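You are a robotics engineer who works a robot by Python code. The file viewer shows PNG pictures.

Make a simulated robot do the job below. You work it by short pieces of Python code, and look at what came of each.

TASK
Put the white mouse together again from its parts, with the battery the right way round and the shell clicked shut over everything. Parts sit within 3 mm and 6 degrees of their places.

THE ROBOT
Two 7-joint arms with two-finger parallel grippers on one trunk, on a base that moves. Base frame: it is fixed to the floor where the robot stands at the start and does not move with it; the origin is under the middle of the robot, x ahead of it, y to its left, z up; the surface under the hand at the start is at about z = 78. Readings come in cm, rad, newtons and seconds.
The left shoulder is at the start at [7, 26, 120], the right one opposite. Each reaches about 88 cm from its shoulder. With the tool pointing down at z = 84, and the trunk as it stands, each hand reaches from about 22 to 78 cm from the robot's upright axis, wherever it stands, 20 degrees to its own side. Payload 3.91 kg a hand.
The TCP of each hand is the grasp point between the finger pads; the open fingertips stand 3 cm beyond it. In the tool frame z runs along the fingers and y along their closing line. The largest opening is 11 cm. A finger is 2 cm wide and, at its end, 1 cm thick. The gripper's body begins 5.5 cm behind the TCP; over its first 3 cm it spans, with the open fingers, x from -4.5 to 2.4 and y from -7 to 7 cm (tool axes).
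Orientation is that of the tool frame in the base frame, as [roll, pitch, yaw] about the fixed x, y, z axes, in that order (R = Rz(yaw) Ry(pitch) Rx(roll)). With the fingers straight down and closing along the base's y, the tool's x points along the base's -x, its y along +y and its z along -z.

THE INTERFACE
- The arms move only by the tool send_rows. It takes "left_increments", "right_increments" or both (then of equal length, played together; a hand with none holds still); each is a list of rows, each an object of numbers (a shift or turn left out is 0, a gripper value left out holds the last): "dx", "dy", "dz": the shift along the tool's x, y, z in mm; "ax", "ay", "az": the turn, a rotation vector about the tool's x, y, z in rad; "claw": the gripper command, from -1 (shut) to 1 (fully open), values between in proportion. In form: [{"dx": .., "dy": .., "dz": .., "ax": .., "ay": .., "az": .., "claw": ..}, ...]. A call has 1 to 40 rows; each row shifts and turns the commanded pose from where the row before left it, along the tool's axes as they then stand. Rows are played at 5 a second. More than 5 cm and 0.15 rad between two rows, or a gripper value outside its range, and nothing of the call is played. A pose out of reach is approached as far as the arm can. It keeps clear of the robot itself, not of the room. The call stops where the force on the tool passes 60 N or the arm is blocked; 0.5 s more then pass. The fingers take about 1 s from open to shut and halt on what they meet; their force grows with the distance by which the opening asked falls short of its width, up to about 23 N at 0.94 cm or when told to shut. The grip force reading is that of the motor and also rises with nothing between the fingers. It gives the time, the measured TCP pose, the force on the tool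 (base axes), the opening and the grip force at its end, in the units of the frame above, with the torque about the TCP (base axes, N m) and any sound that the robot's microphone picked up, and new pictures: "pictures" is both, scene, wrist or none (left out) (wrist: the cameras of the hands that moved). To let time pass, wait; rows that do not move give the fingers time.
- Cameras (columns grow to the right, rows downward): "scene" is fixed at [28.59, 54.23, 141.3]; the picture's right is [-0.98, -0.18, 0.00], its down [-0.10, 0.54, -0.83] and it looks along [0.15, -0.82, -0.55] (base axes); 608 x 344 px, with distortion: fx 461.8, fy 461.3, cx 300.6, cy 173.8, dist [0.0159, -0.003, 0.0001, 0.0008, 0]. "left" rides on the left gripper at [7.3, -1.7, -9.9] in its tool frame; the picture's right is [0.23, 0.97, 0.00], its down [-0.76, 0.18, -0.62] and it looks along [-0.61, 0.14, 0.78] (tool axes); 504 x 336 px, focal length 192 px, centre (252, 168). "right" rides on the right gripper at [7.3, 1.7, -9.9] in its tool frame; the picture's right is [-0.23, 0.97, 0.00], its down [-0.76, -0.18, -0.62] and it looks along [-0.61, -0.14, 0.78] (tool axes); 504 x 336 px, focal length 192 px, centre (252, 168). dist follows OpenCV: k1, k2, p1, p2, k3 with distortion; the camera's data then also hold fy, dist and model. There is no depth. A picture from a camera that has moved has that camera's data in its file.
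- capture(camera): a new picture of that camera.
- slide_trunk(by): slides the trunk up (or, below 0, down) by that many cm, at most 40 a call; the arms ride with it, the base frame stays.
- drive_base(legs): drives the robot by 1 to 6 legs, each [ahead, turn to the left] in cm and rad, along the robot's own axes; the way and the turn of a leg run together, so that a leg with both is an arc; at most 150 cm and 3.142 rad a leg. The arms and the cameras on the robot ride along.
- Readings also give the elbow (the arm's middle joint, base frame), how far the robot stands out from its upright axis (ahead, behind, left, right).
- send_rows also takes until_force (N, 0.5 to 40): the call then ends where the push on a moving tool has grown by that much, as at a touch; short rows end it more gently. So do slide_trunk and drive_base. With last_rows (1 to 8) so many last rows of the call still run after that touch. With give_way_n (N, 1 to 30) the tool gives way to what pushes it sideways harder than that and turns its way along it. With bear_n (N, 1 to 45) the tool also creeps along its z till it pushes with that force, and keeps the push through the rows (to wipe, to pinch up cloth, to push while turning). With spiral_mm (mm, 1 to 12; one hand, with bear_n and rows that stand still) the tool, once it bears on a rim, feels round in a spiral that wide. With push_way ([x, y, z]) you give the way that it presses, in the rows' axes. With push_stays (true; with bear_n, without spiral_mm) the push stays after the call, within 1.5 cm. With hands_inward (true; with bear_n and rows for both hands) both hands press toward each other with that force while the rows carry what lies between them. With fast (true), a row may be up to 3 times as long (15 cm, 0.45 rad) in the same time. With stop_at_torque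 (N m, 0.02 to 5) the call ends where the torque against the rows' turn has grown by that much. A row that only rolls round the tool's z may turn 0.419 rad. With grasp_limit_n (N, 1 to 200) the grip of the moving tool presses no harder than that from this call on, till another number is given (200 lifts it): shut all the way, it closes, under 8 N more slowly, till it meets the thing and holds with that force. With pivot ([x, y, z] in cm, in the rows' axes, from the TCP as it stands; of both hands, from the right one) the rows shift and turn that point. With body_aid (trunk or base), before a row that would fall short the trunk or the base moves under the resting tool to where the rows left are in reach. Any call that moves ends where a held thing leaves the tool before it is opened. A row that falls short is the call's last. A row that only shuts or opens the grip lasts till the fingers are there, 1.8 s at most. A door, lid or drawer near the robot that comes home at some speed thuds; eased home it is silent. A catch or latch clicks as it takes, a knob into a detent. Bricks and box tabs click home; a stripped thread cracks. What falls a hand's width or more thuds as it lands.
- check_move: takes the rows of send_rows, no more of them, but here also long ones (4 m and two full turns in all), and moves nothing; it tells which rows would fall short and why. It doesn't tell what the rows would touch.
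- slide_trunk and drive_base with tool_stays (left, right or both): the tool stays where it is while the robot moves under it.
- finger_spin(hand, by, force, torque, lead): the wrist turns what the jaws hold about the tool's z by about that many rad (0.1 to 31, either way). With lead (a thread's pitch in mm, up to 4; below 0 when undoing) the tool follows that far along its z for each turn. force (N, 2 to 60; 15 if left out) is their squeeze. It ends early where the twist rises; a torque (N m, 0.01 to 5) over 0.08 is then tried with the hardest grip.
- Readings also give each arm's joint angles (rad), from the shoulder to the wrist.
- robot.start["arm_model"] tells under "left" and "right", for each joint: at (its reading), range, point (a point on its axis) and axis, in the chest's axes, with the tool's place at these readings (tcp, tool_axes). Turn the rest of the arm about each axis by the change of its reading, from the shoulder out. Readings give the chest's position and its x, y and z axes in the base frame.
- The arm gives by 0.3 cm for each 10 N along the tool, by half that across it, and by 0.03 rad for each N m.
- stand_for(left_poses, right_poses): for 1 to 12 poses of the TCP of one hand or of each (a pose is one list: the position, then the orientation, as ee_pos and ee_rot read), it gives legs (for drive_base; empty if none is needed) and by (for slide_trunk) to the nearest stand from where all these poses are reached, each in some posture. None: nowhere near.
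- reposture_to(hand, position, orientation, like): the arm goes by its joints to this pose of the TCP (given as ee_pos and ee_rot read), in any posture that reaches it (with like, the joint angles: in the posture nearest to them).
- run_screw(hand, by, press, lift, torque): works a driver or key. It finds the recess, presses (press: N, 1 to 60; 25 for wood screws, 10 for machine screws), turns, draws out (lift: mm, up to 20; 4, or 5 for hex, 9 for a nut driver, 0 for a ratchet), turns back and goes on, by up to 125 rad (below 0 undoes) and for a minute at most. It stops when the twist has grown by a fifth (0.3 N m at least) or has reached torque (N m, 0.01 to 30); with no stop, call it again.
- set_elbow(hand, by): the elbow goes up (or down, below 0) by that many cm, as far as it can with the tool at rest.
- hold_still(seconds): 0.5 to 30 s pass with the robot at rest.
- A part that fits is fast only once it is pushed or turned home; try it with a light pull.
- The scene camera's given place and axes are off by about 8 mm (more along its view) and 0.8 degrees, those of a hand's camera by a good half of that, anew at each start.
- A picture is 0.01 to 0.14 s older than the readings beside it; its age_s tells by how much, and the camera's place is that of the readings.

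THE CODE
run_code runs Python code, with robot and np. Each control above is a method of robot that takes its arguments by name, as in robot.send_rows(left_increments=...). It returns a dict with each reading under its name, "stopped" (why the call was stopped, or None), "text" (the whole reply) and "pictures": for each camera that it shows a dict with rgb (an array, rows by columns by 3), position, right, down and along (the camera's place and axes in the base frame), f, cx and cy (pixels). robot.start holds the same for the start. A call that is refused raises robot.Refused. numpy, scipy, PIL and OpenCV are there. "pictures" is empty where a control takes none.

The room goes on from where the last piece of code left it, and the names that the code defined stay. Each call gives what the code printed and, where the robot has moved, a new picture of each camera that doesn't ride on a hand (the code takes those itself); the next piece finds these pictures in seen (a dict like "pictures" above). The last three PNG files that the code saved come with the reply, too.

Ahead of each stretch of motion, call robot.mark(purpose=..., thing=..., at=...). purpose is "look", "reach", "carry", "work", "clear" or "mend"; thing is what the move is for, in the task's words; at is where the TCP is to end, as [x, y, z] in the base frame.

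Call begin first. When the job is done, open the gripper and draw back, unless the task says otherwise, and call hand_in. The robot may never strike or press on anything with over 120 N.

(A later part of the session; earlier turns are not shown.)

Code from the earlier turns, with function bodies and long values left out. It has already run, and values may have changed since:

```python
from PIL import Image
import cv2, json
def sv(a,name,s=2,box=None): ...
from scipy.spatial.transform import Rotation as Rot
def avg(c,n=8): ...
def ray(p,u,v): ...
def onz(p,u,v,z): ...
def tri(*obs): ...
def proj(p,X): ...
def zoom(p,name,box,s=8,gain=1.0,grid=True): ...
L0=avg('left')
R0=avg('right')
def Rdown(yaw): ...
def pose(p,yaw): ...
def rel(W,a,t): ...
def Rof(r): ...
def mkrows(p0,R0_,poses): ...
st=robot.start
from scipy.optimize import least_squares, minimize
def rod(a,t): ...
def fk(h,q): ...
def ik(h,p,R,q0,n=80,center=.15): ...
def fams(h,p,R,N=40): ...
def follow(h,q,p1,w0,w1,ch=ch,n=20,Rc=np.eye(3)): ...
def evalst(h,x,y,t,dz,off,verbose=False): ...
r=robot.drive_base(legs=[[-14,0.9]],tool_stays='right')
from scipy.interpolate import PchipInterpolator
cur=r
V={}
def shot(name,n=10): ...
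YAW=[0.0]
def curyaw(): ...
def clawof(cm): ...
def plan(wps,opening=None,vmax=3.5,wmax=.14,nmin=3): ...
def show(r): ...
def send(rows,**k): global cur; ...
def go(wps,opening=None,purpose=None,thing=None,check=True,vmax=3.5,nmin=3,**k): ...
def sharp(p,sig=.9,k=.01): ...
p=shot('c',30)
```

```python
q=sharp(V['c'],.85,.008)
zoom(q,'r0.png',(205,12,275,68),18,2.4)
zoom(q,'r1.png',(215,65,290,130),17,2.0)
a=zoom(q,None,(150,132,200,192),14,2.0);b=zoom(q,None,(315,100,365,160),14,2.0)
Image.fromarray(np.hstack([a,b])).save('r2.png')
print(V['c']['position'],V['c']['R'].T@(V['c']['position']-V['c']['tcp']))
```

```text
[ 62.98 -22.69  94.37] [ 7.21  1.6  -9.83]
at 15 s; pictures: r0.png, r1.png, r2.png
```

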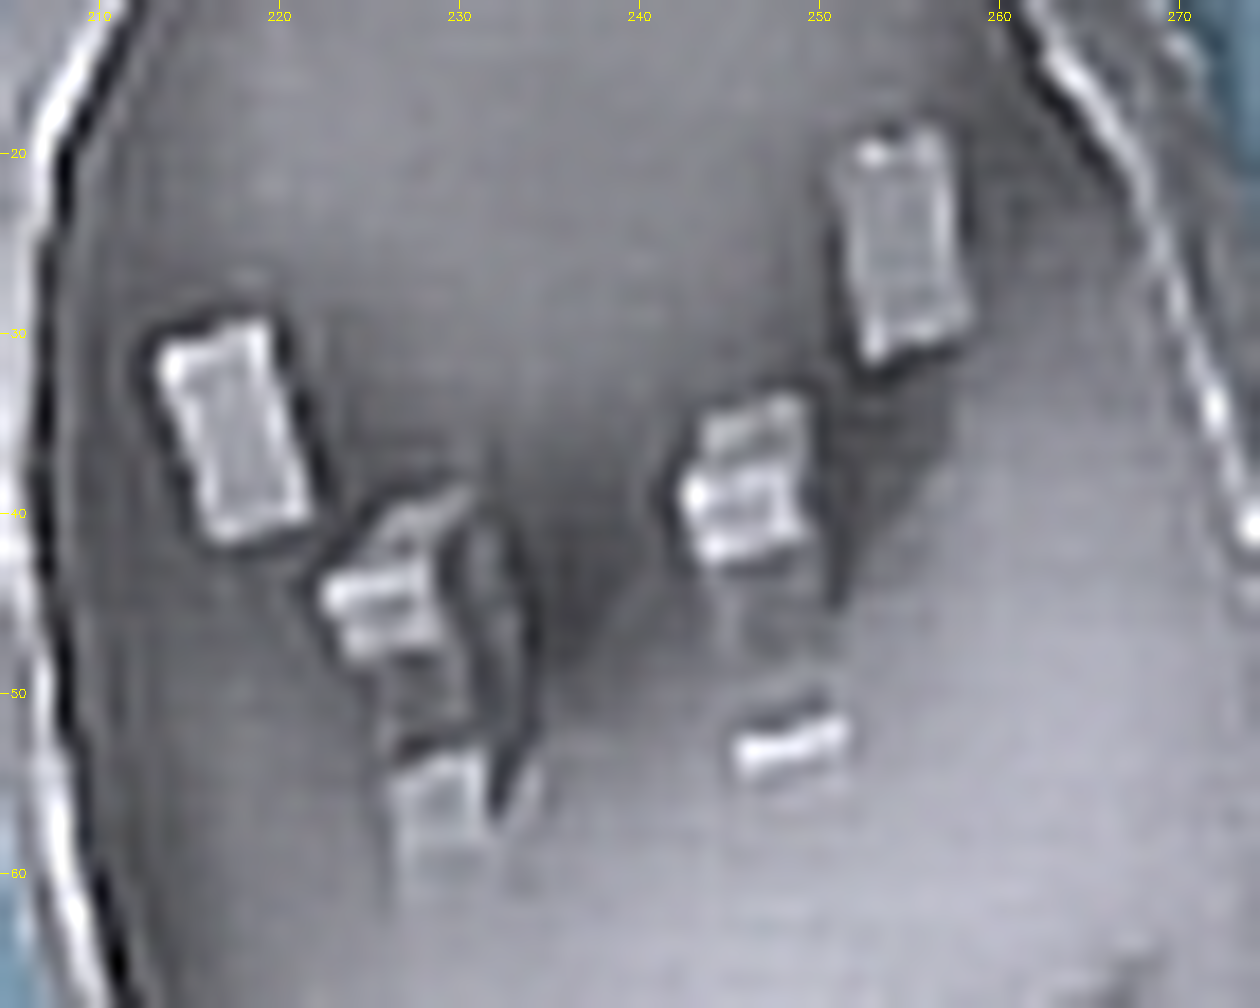

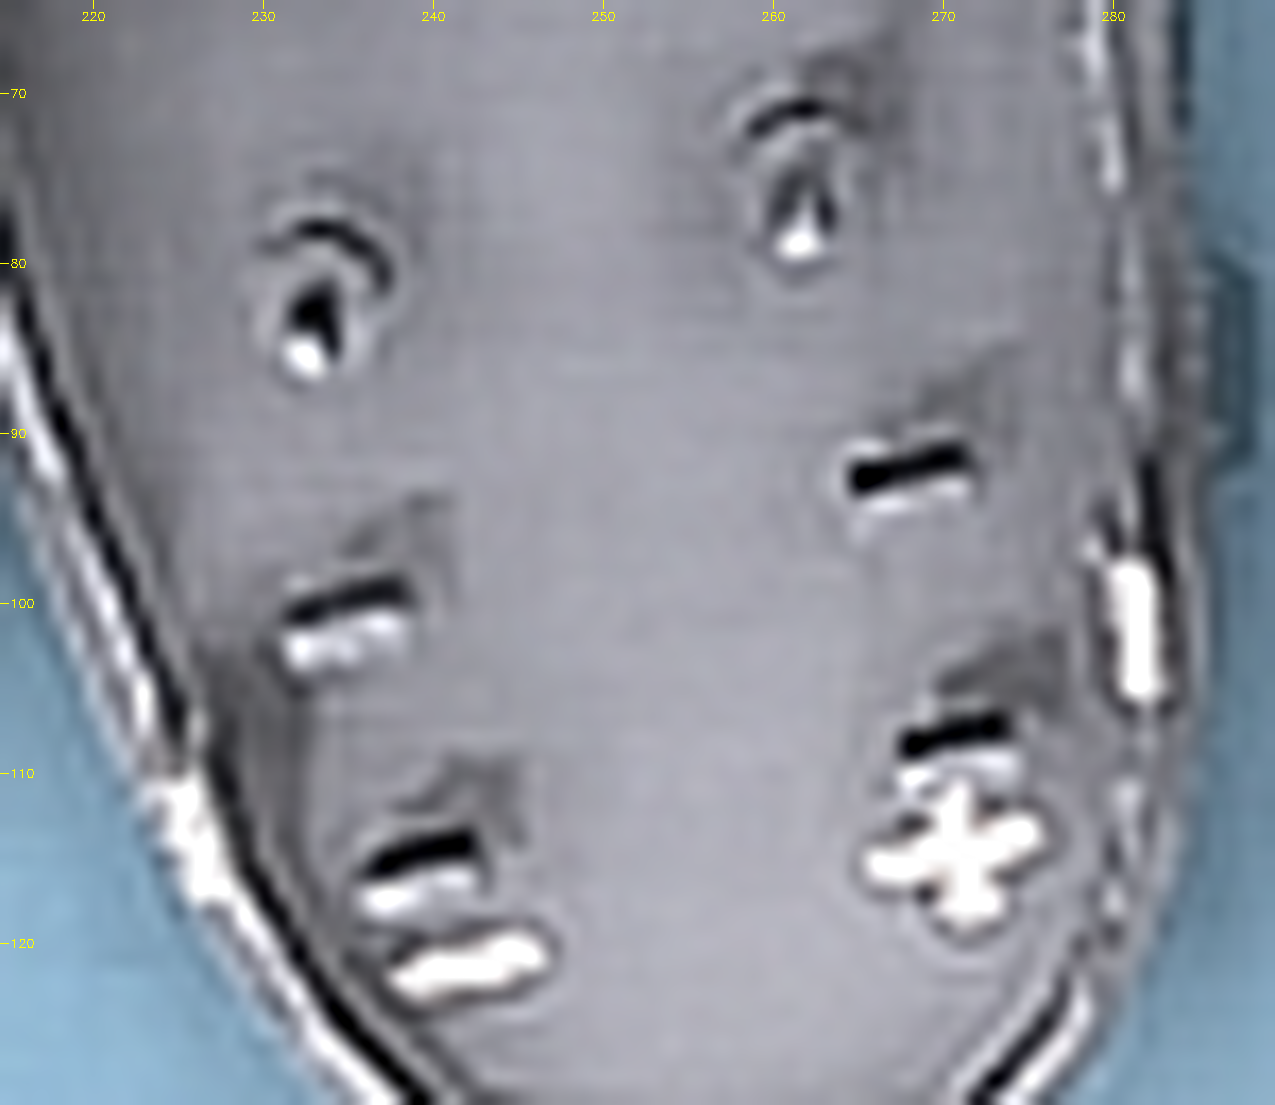

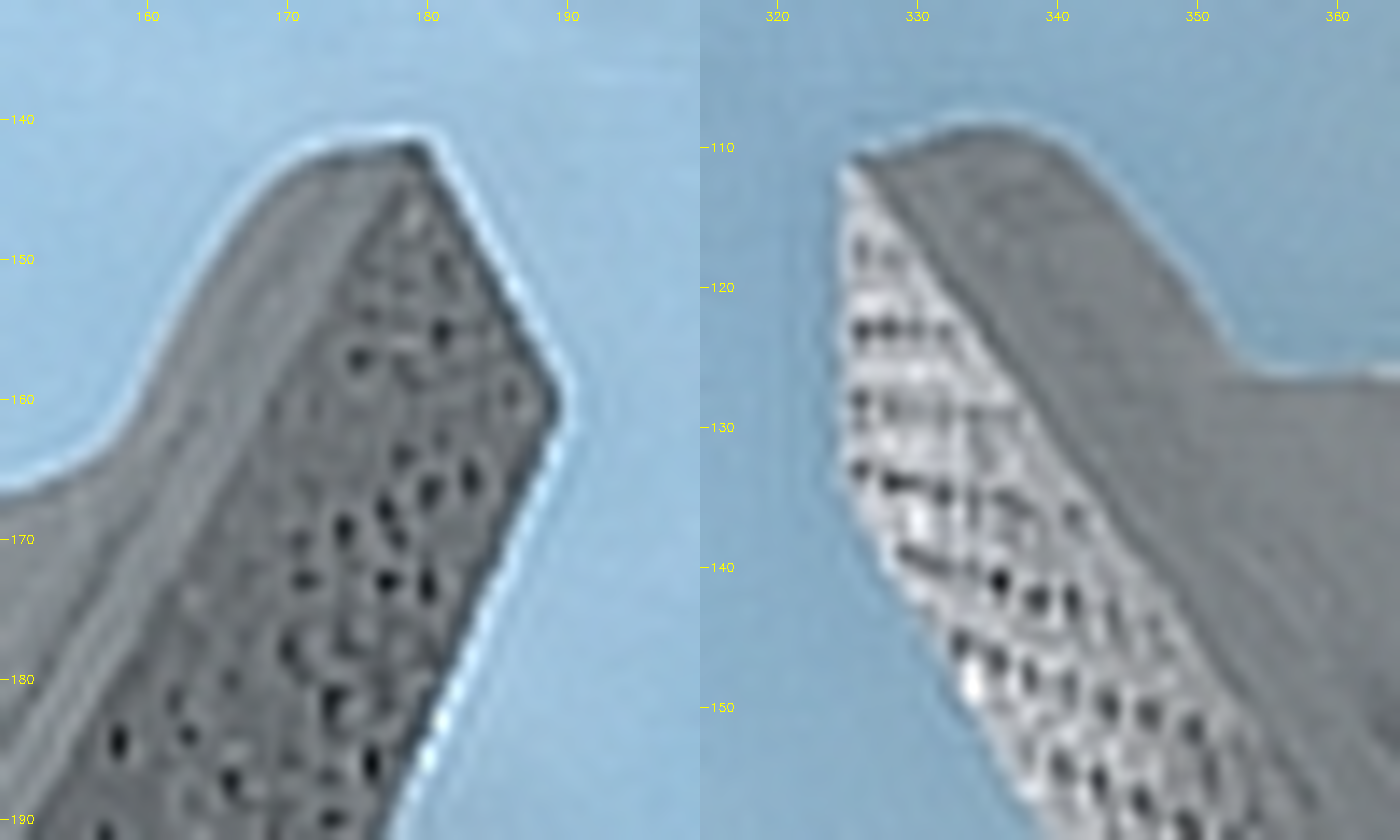

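```python
F=191.9;CX,CY=251.5,167.5
def Rcam(p): return Rot.from_matrix(np.c_[p['right'],p['down'],p['along']]).as_matrix()
RTC0=Rot.from_matrix([V[k]['R'].T@Rcam(V[k]) for k in V]).mean().as_matrix()
print([Rot.from_matrix(RTC0.T@V[k]['R'].T@Rcam(V[k])).as_rotvec()*1000 for k in V])
TTC0=np.array([7.3,1.7,-9.9])
OBS={ 'b':dict(plus=(241.65,94.04),minus=(243.35,117.65),pinR=(209.0,99.65),pinL=(212.35,119.96),cm=(231.65,129.2),cp=(227.7,87.0,.8),fRf=(180.4,109.8,.6),fRr=(187.6,109.8,.8),fLf=(183,121.7,.6),fLr=(190.3,122,.8)),
 'c':dict(plus=(270.85,114.5),minus=(242.0,121.3),pinR=(261.45,78.8),pinL=(232.4,85.45),cm=(225.8,114.0),cp=(281.4,101.55),fRf=(245.7,39.95),fRr=(248.7,53.8,.8),fLf=(225.9,45.5),fLr=(229.2,58.7,.8)),
 'start':dict(plus=(305.7,134.0),minus=(319.2,129.7,.6))}
FING=[(1,-1,10.97,179.8,141.2),(-1,-1,10.97,189.9,160.3),(1,1,10.97,325.0,110.6),(-1,1,10.97,324.9,134.6)]
CONS=[]
CAL={};LM={};POSE={}
def meas(k):
    p=V[k];R=Rot.from_matrix([p['R'],Rcam(p)@RTC0.T]).mean().as_matrix()
    return (p['tcp']+p['position']-R@TTC0)/2,R
def pj(Xc): Xc=np.atleast_2d(Xc);return np.c_[Xc[:,0]/Xc[:,2]*F+CX,Xc[:,1]/Xc[:,2]*F+CY]
rv=lambda a:cv2.Rodrigues(np.asarray(a,float))[0]
def BA(verbose=True):
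    ks=list(OBS);ns=sorted({n for k in ks for n in OBS[k] if sum(n in OBS[j] for j in ks)>1})
    X0=[LM[n] if n in LM else tri(*[(V[k],*OBS[k][n][:2]) for k in ks if n in OBS[k]])[0] for n in ns]
    Ms={k:meas(k) for k in ks}
    def un(x):
        t=TTC0+x[:3];Rc=RTC0@rv(x[3:6]);ps={k:(Ms[k][0]+x[9+6*i:12+6*i],rv(x[12+6*i:15+6*i])@Ms[k][1]) for i,k in enumerate(ks)}
        return t,Rc,ps,dict(zip(ns,x[9+6*len(ks):].reshape(-1,3)))
    def res(x,rep=False):
        t,Rc,ps,L=un(x);o=[x[:3]/.35,x[3:6]/.007,x[6:9]/[.05,.05,.04]]
        for i,k in enumerate(ks):
            o+=[x[9+6*i:12+6*i]/.075,x[12+6*i:15+6*i]/.002]
            for n,uv in OBS[k].items():
                if n in L:
                    e=pj(((L[n]-ps[k][0])@ps[k][1]-t)@Rc)[0]-uv[:2];o.append(e/(uv[2] if len(uv)>2 else .3))
                    if rep and np.abs(e).max()>.6: print('  res',k,n,e)
        for sx,sy,op,u,v in FING:
            e=pj((np.array([sx*(1+x[6]),sy*(op/2+x[8]),3+x[7]])-t)@Rc)[0]-(u,v);o.append(e/.3)
            if rep and np.abs(e).max()>.5: print('  fing',op,e)
        for c in CONS: o.append(np.atleast_1d(c(L,ps)))
        return np.concatenate(o)
    s=least_squares(res,np.r_[np.zeros(9+6*len(ks)),np.ravel(X0)],loss='soft_l1',f_scale=2.)
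    t,Rc,ps,L=un(s.x);CAL.update(t=t,R=Rc,fing=s.x[6:9]);LM.update(L);POSE.update(ps)
    if verbose:
        res(s.x,True);sd=np.sqrt(np.diag(np.linalg.inv(s.jac.T@s.jac)))
        print('cost',round(s.cost,1),'dt',s.x[:3],sd[:3],'dr',s.x[3:6]*1000,sd[3:6]*1000,'fing',s.x[6:9])
        for i,k in enumerate(ks): print(k,ps[k][0],s.x[9+6*i:12+6*i],s.x[12+6*i:15+6*i]*1000)
        for i,n in enumerate(ns): print(n,L[n],sd[9+6*len(ks)+3*i:][:3])
BA()
```

```text
[array([ 2.41, -0.18,  0.48]), array([ 0.93, -2.3 ,  0.73]), array([-2.52,  0.82, -1.71]), array([-0.82,  1.66,  0.5 ])]
cost 2.0 dt [-0.1   0.07  0.02] [0.08 0.07 0.1 ] dr [-3.43 -3.55 -4.09] [4.99 3.83 2.07] fing [-0.04 -0.   -0.  ]
b [ 54.76 -23.06  88.92] [-0.    0.03  0.03] [0.31 0.01 0.06]
c [ 55.62 -21.93  84.46] [ 0.01 -0.01 -0.02] [-0.1  -0.02 -0.05]
start [ 42.12 -31.63 102.65] [-0.   -0.02 -0.01] [-0.4   0.07 -0.18]
cm [ 56.67 -19.88  78.84] [0.07 0.08 0.2 ]
cp [ 57.25 -24.55  78.92] [0.08 0.06 0.22]
fLf [ 61.64 -21.    80.29] [0.08 0.08 0.22]
fLr [ 60.91 -21.07  80.3 ] [0.08 0.1  0.25]
fRf [ 61.79 -22.26  80.22] [0.08 0.07 0.21]
fRr [ 61.04 -22.36  80.29] [0.08 0.08 0.24]
minus [ 55.45 -21.04  77.95] [0.07 0.07 0.21]
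pinL [ 58.87 -20.81  78.81] [0.06 0.08 0.2 ]
pinR [ 59.14 -23.08  78.92] [0.06 0.06 0.19]
plus [ 55.84 -23.7   77.98] [0.06 0.06 0.2 ]
at 15 s; pictures: none, as the robot has not moved
```

```python
go([([52,-18,87.5],3.26),([40,-7,87],3.26)],purpose='reach',thing='circuit board')
p=shot('d',30);zoom(p,'r0.png',(0,0,504,240),3,1.6,False)
zoom(sharp(p,.85,.008),'r.png',(160,30,330,160),9,1.8)
```

```text
pos [39.9, -6.97, 86.85] rot [3.14, -0.004, 0.117] yaw 3.259 F [0.1, 0.5, 0.4] T [0.0, 0.02, 0.0] open 10.97 0.0 q [1.848, -0.002, 2.251, 2.374, 0.878, -0.25, 0.173] stopped None
  | time: 16.8
  | right joints allow a turn about the tool's z of: [2.793, -3.142]
at 17 s; pictures: scene, r0.png, r.png
```

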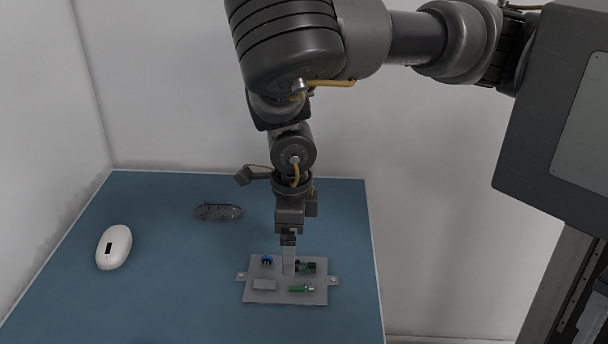

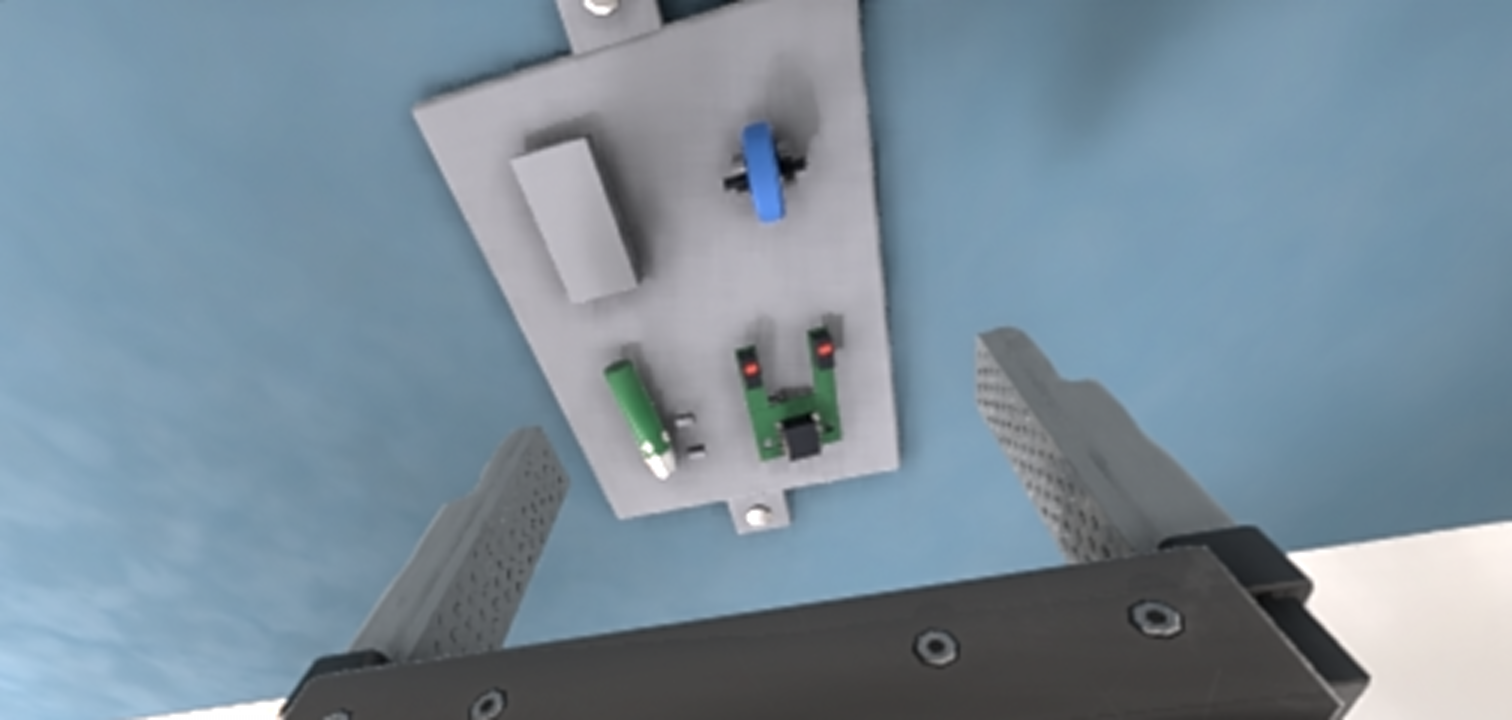

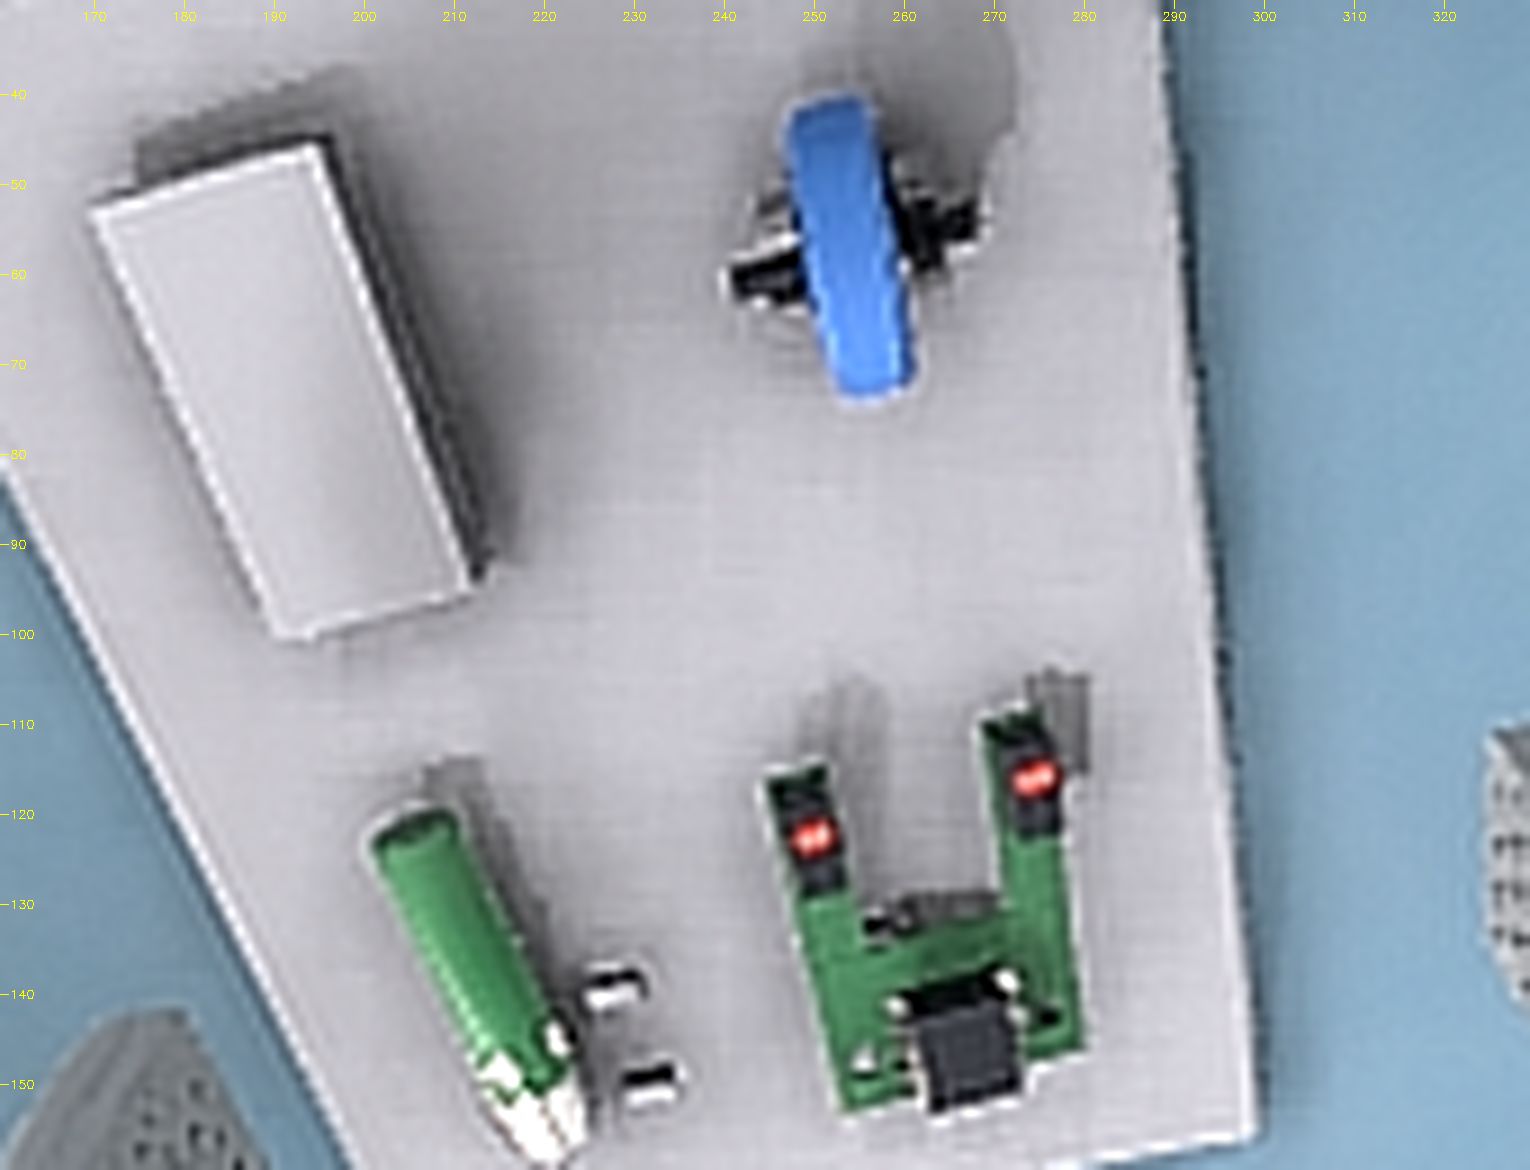

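```python
def cam(k):
    t,R=POSE[k] if k in POSE else meas(k);Rc=R@CAL['R']
    return dict(position=t+R@CAL['t'],right=Rc[:,0],down=Rc[:,1],along=Rc[:,2],f=F,cx=CX,cy=CY,rgbf=V[k]['rgbf'],rgb=V[k]['rgb'])
d=cam('d')
print('redR',tri((d,274.4,115.7),(L0,148.3,46.3),(cam('start'),410.8,10.5)))
print('redL',tri((d,249.6,122.3),(L0,161.5,49.2),(cam('start'),434,3)))
print('chip',tri((d,267,147.3),(L0,151.6,26.2)))
print('wheel',tri((d,254,56.7),(L0,157.3,79.3),(cam('start'),413.6,52)))
print('bat+',tri((d,220,156),(L0,184,27.5)),'bat-',tri((d,205.5,122),(L0,188,56)))
print('corner',tri((d,299,155.5),(L0,129.5,1.5)))
q=sharp(V['d'],.85,.008)
zoom(q,'r0.png',(190,100,305,182),13,1.5)
zoom(q,'r1.png',(230,30,280,85),18,1.7)
zoom(q,'r2.png',(130,0,230,110),10,1.4)
```

```text
redR (array([39.21, -9.5 , 79.5 ]), [0.51, 0.62, 0.15])
redL (array([39.03, -7.09, 79.97]), [0.49, 0.58, 0.12])
chip (array([35.82, -8.64, 79.52]), [0.51, 0.51])
wheel (array([44.4 , -8.12, 80.15]), [0.55, 0.58, 0.03])
bat+ (array([34.92, -3.34, 79.16]), [0.59, 0.59]) bat- (array([39.15, -2.69, 79.13]), [0.5, 0.5])
corner (array([ 33.33, -12.44,  78.05]), [0.53, 0.53])
at 17 s; pictures: r0.png, r1.png, r2.png
```

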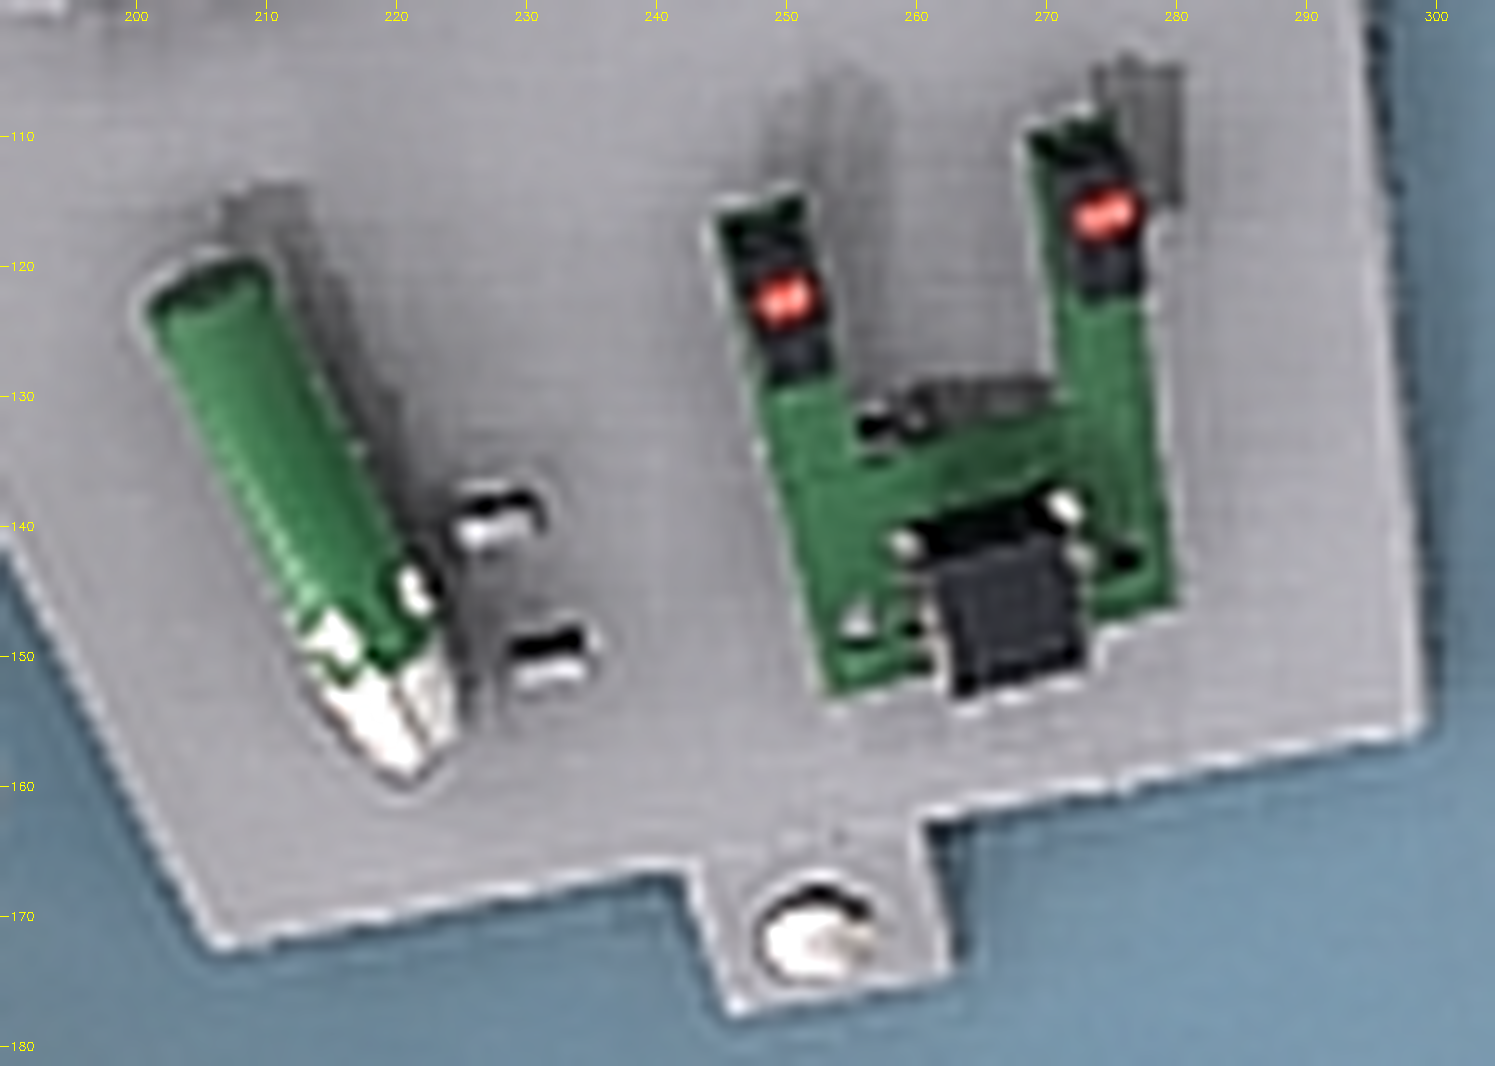

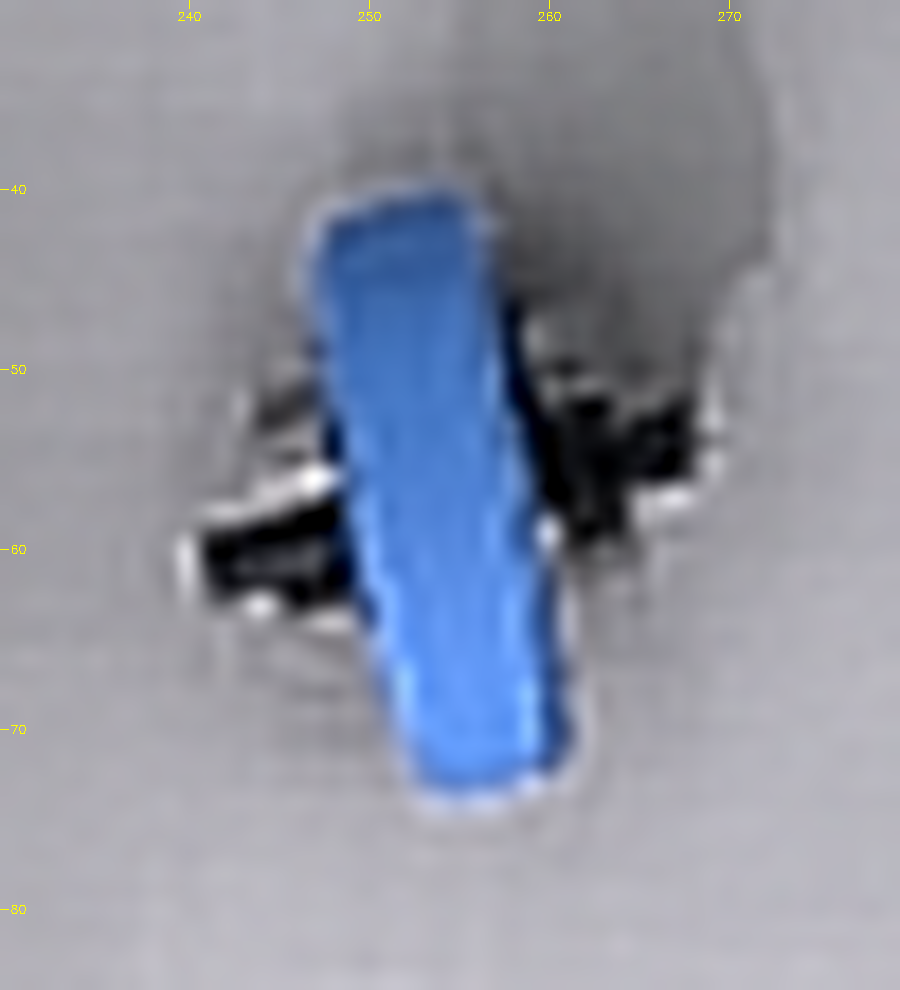

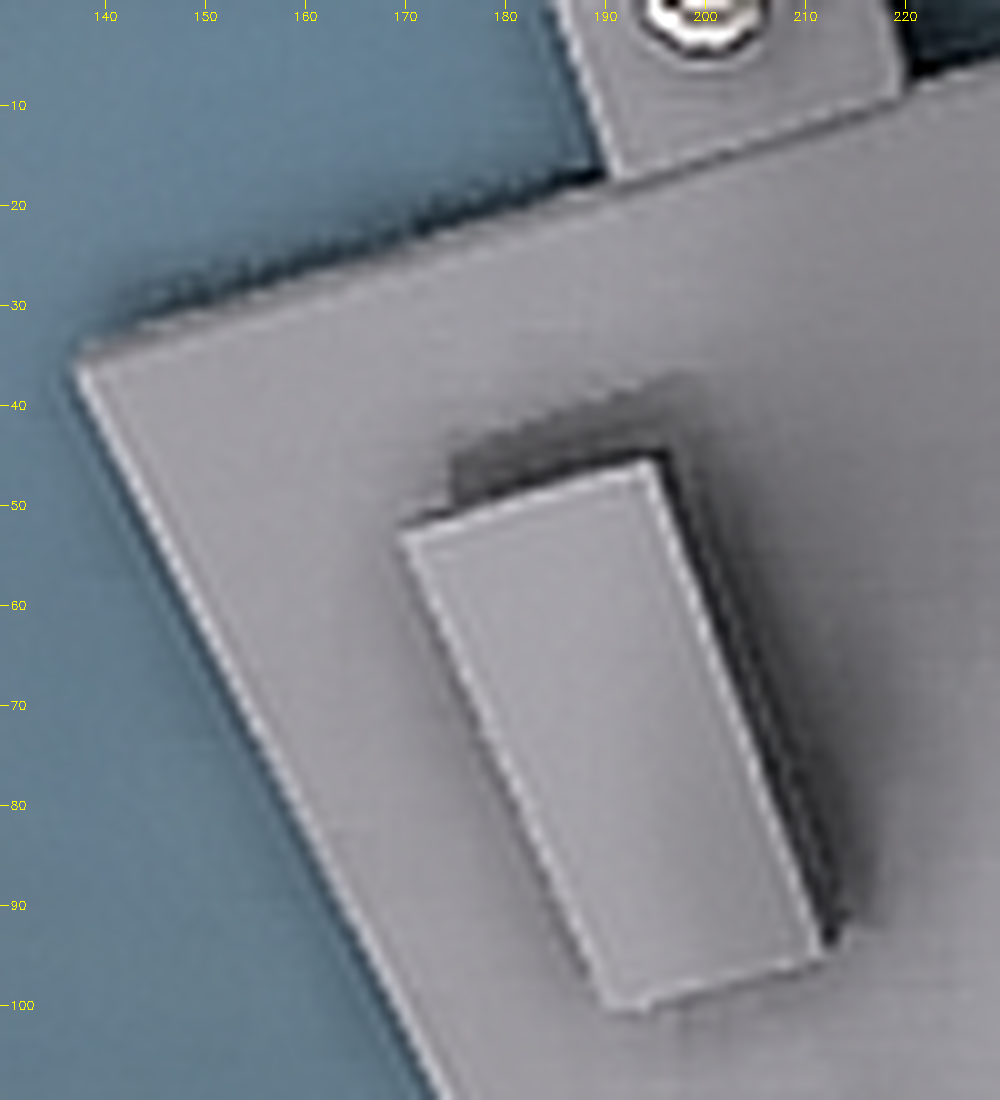

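```python
print(onz(d,267,147.3,79.6),onz(d,255.4,147.3,78.7),onz(d,275.8,142.3,78.7))
c=[onz(d,*uv,78.1) for uv in [(299.2,155.6),(206,172.7),(136.8,36.3)]];print(c,np.arctan2(*(c[2]-c[1])[1::-1]),np.arctan2(*(c[1]-c[0])[1::-1])-np.pi/2)
c=[onz(d,*uv,78.6) for uv in [(280,146),(253.3,153),(244.3,116),(274.8,108.3)]];print(c,np.arctan2(*(c[2]-c[1])[1::-1]),np.arctan2(*(c[3]-c[0])[1::-1]))
def chk(wps): print(robot.check_move(right_increments=plan(wps)[0])['text'])
chk([([35.7,-8.6,84.2],3.26)]);chk([([35.7,-8.6,86],3.26)]);chk([([37,-3,86],3.26)]);chk([([35.7,-8.6,84.2],4.8)])
```

```text
[36.19 -8.2  79.6 ] [35.75 -6.93 78.7 ] [36.15 -9.21 78.7 ]
[array([ 33.65, -11.95,  78.1 ]), array([32.24, -0.26, 78.1 ]), array([46.93,  1.6 , 78.1 ])] 0.12602730916866495 0.12052777558771721
[array([35.56, -9.66, 78.6 ]), array([34.94, -6.61, 78.6 ]), array([39.47, -6.19, 78.6 ]), array([39.93, -9.24, 78.6 ])] 0.09387923835068726 0.09596514684458743
every row is in reach
every row is in reach
every row is in reach
every row is in reach
at 17 s; pictures: scene
```

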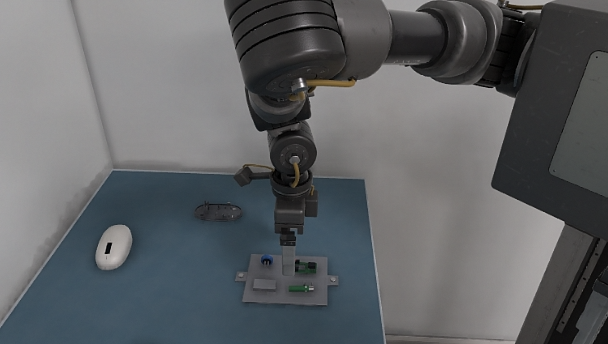

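```python
go([([36.1,-8.25,84.4],3.26)],opening=4.0,purpose='reach',thing='circuit board',nmin=5)
p=shot('e',30);zoom(p,'r0.png',(0,0,504,240),3,1.6,False)
q=sharp(p,.85,.008)
zoom(q,'r1.png',(215,68,305,160),14,1.8)
zoom(q,'r2.png',(150,75,240,160),14,1.4)
```

```text
pos [36.25, -8.08, 84.59] rot [3.14, 0.003, 0.119] yaw 3.261 F [0.4, 0.2, -0.4] T [0.01, -0.03, 0.02] open 3.98 0.1 q [1.759, 0.023, 2.314, 2.452, 0.901, -0.403, 0.099] stopped None
  | time: 18.2
  | right joints allow a turn about the tool's z of: [2.967, -3.142]
at 18 s; pictures: scene, r0.png, r1.png, r2.png
```

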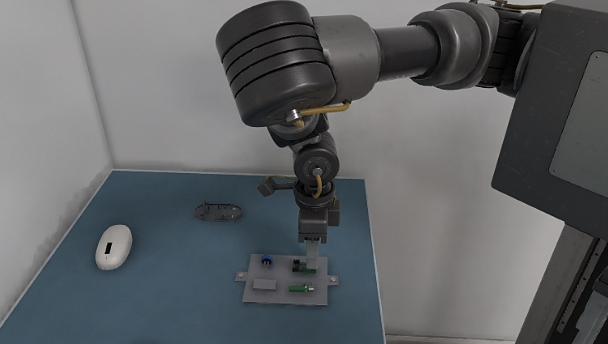

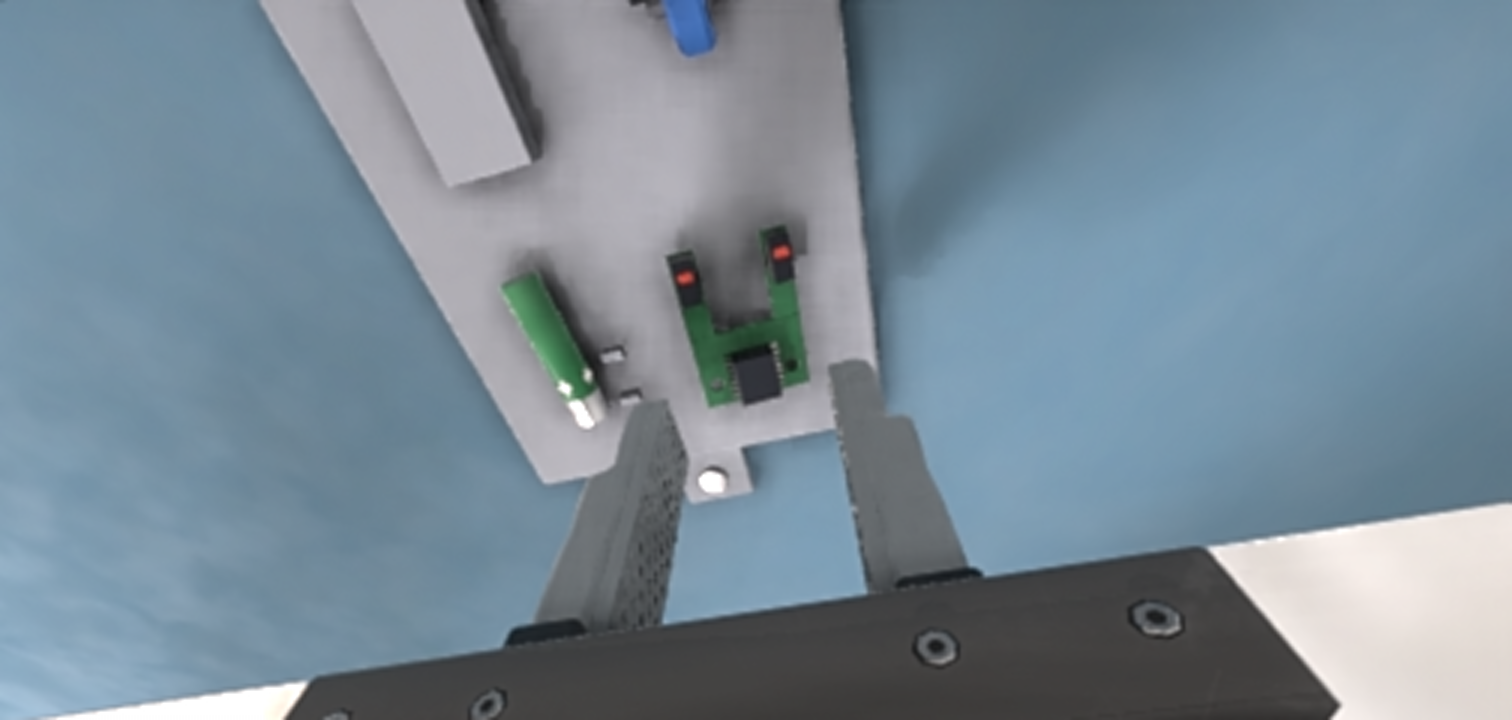

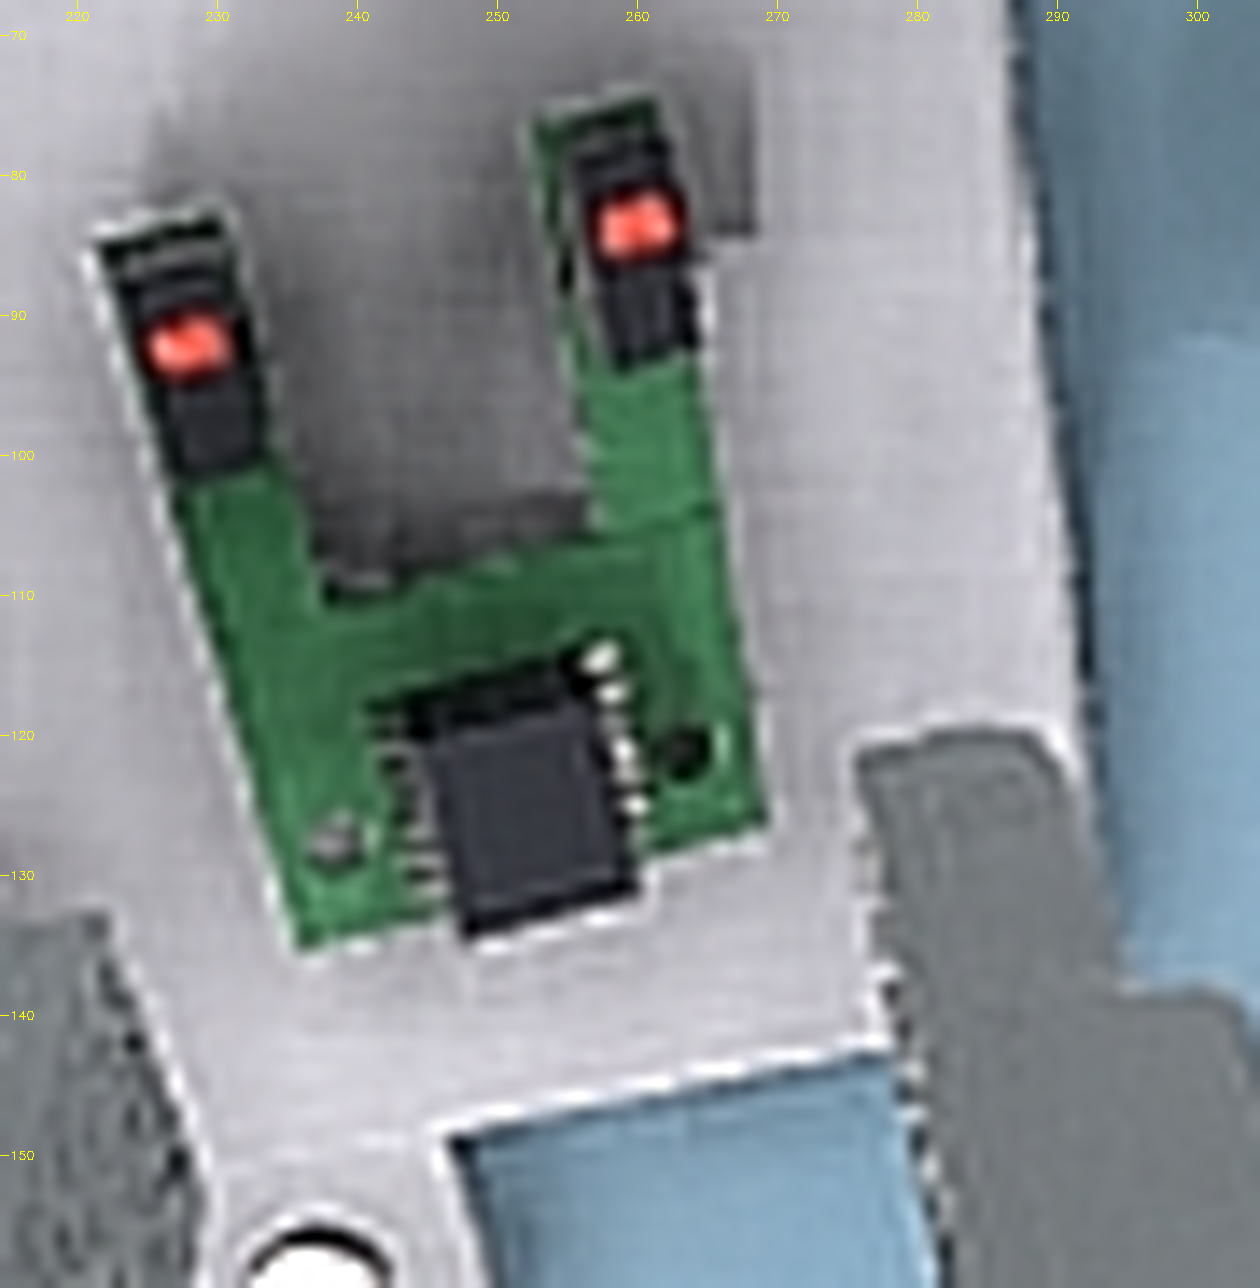

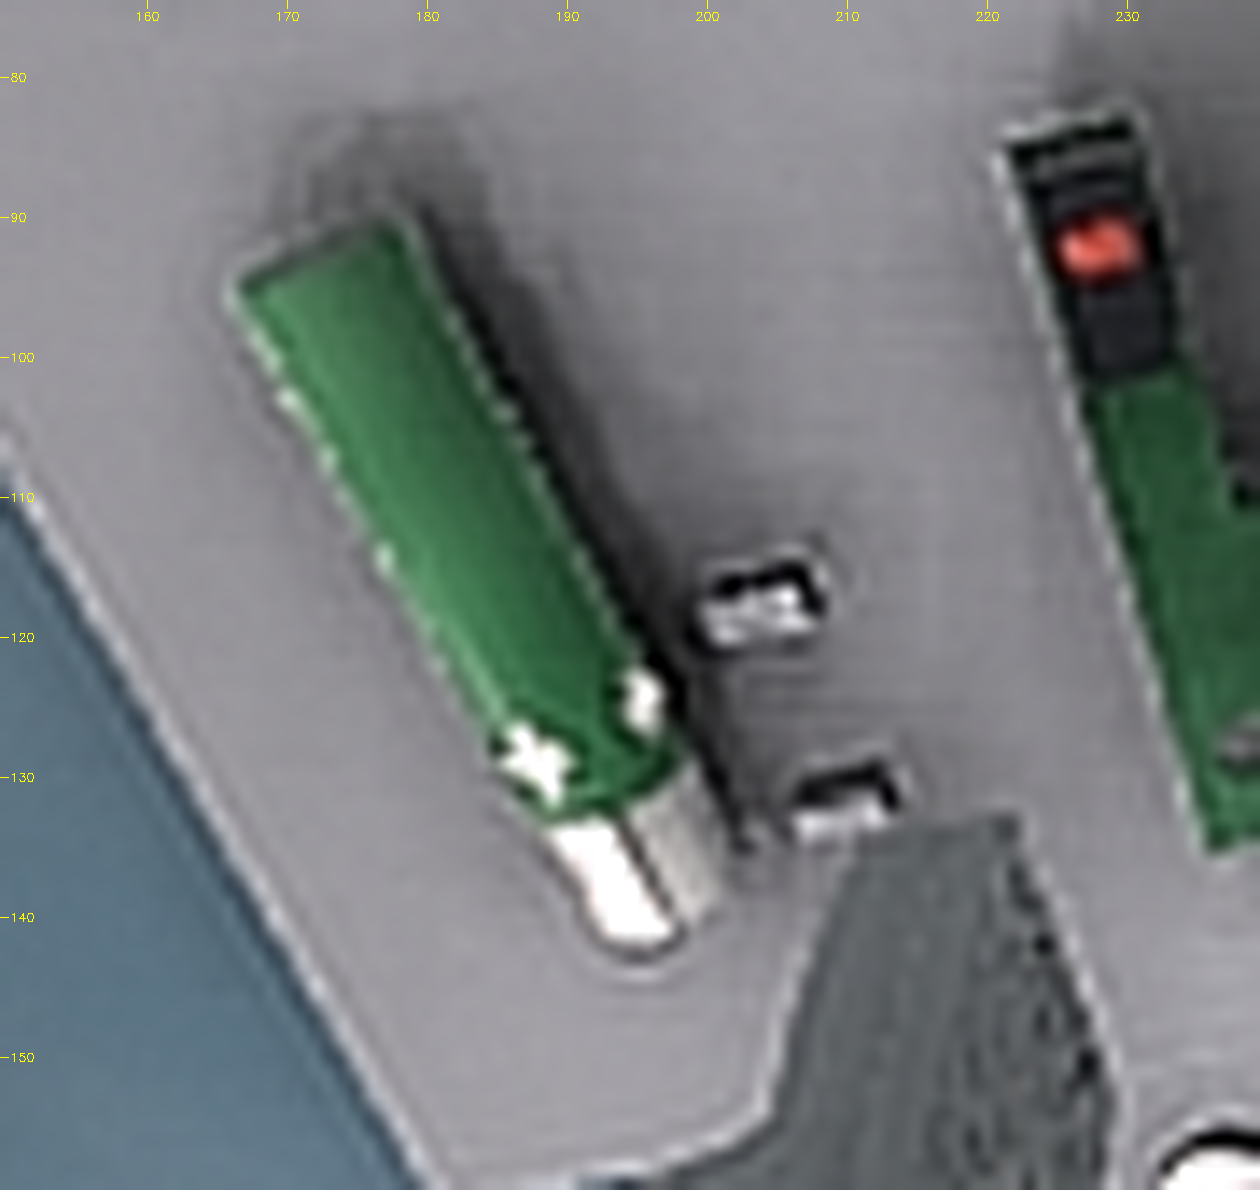

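```python
def patches(p,pts,name,r=8,s=16,gain=1.6,cols=5):
    q=sharp(p,.85,.008) if 'tcp' in p else p;T=[]
    A=np.pad(q['rgbf'],((r+2,r+2),(r+2,r+2),(0,0)))
    for n,uv in pts.items():
        u,v=uv[:2];iu,iv=int(round(u)),int(round(v))
        a=zoom(dict(rgbf=A,rgb=A),None,(iu+2,iv+2,iu+2*r+3,iv+2*r+3),s,gain,False)
        cv2.drawMarker(a,(int((u-iu+r+.5)*s),int((v-iv+r+.5)*s)),(255,0,255),0,9,1);cv2.putText(a,'%s %.1f %.1f'%(n,u,v),(2,14),0,.5,(255,255,0),1);T.append(a)
    while len(T)%cols:T.append(T[0]*0)
    Image.fromarray(np.vstack([np.hstack(T[i:i+cols]) for i in range(0,len(T),cols)])).save(name)
OBS['e']=dict(redR=(260.2,83.65),redL=(228.07,92.3),holeL=(238.65,127.7),holeR=(263.35,121.2),pRL=(235.8,135.7),pRR=(269.5,126.5),pFL=(221.1,84.8),pFR=(261.4,74.4),cRL=(247.4,135.0),cRR=(260.35,131.4),cFL=(244.85,120.5),cFR=(257.4,117,.6),rib1=(203.8,118.65),bp1=(187.7,128.9),bp2=(195.35,124.5),tab=(246.4,148.7),tRL=(181.3,161),bRL=(149.5,61.8),bRR=(176.7,53.7),scr2=(236.9,159.8))
OBS['d']=dict(redR=(274.6,115.95),redL=(249.7,122.4),holeL=(255.5,147.2),holeR=(275.8,142.3),pRL=(253.05,153.2),pRR=(280.2,146),pFL=(244.4,116),pFR=(274.7,108),cRL=(262.65,153.4),cRR=(273.2,150.8),cFL=(261,143),cFR=(271.4,140.1),rib1=(227.6,140.1),bp1=(214.95,148.6),bp2=(221.4,144.9),tab=(260.35,162.6),tRR=(299.2,155.6),tRL=(206,172.7),tFL=(136.8,36.3),bFL=(169.2,52.7),bFR=(195,45.2),bRL=(190.3,101.2),bRR=(212,95),scr2=(252.3,172))
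OBS['start'].update(tFL=(469.7,52),tFR=(385.5,80),bFL=(459.3,47.5),bFR=(442.3,53.2),bRL=(467.4,16.3),bRR=(448.8,21.8),redR=(410.8,10.5),redL=(434,3))
OBS['c'].update(tFL=(76.5,200.6))
OBS['b'].update(tFR=(284,189))
FING+=[(1,-1,3.98,222.15,132.5),(-1,-1,3.98,229.35,151.7),(1,1,3.98,275.4,120.8)]
patches(V['e'],{k:OBS['e'][k] for k in ['tRL','bRL','bRR','scr2']},'r0.png')
patches(V['start'],OBS['start'],'r1.png')
patches(V['c'],{'tFL':OBS['c']['tFL']},'a.png',cols=1);patches(V['b'],{'tFR':OBS['b']['tFR']},'b.png',cols=1)
a=np.hstack([np.array(Image.open(n)) for n in ['a.png','b.png']]);import os;os.remove('a.png');os.remove('b.png');Image.fromarray(a).save('r2.png')
```

```text
at 18 s; pictures: r0.png, r1.png, r2.png
```

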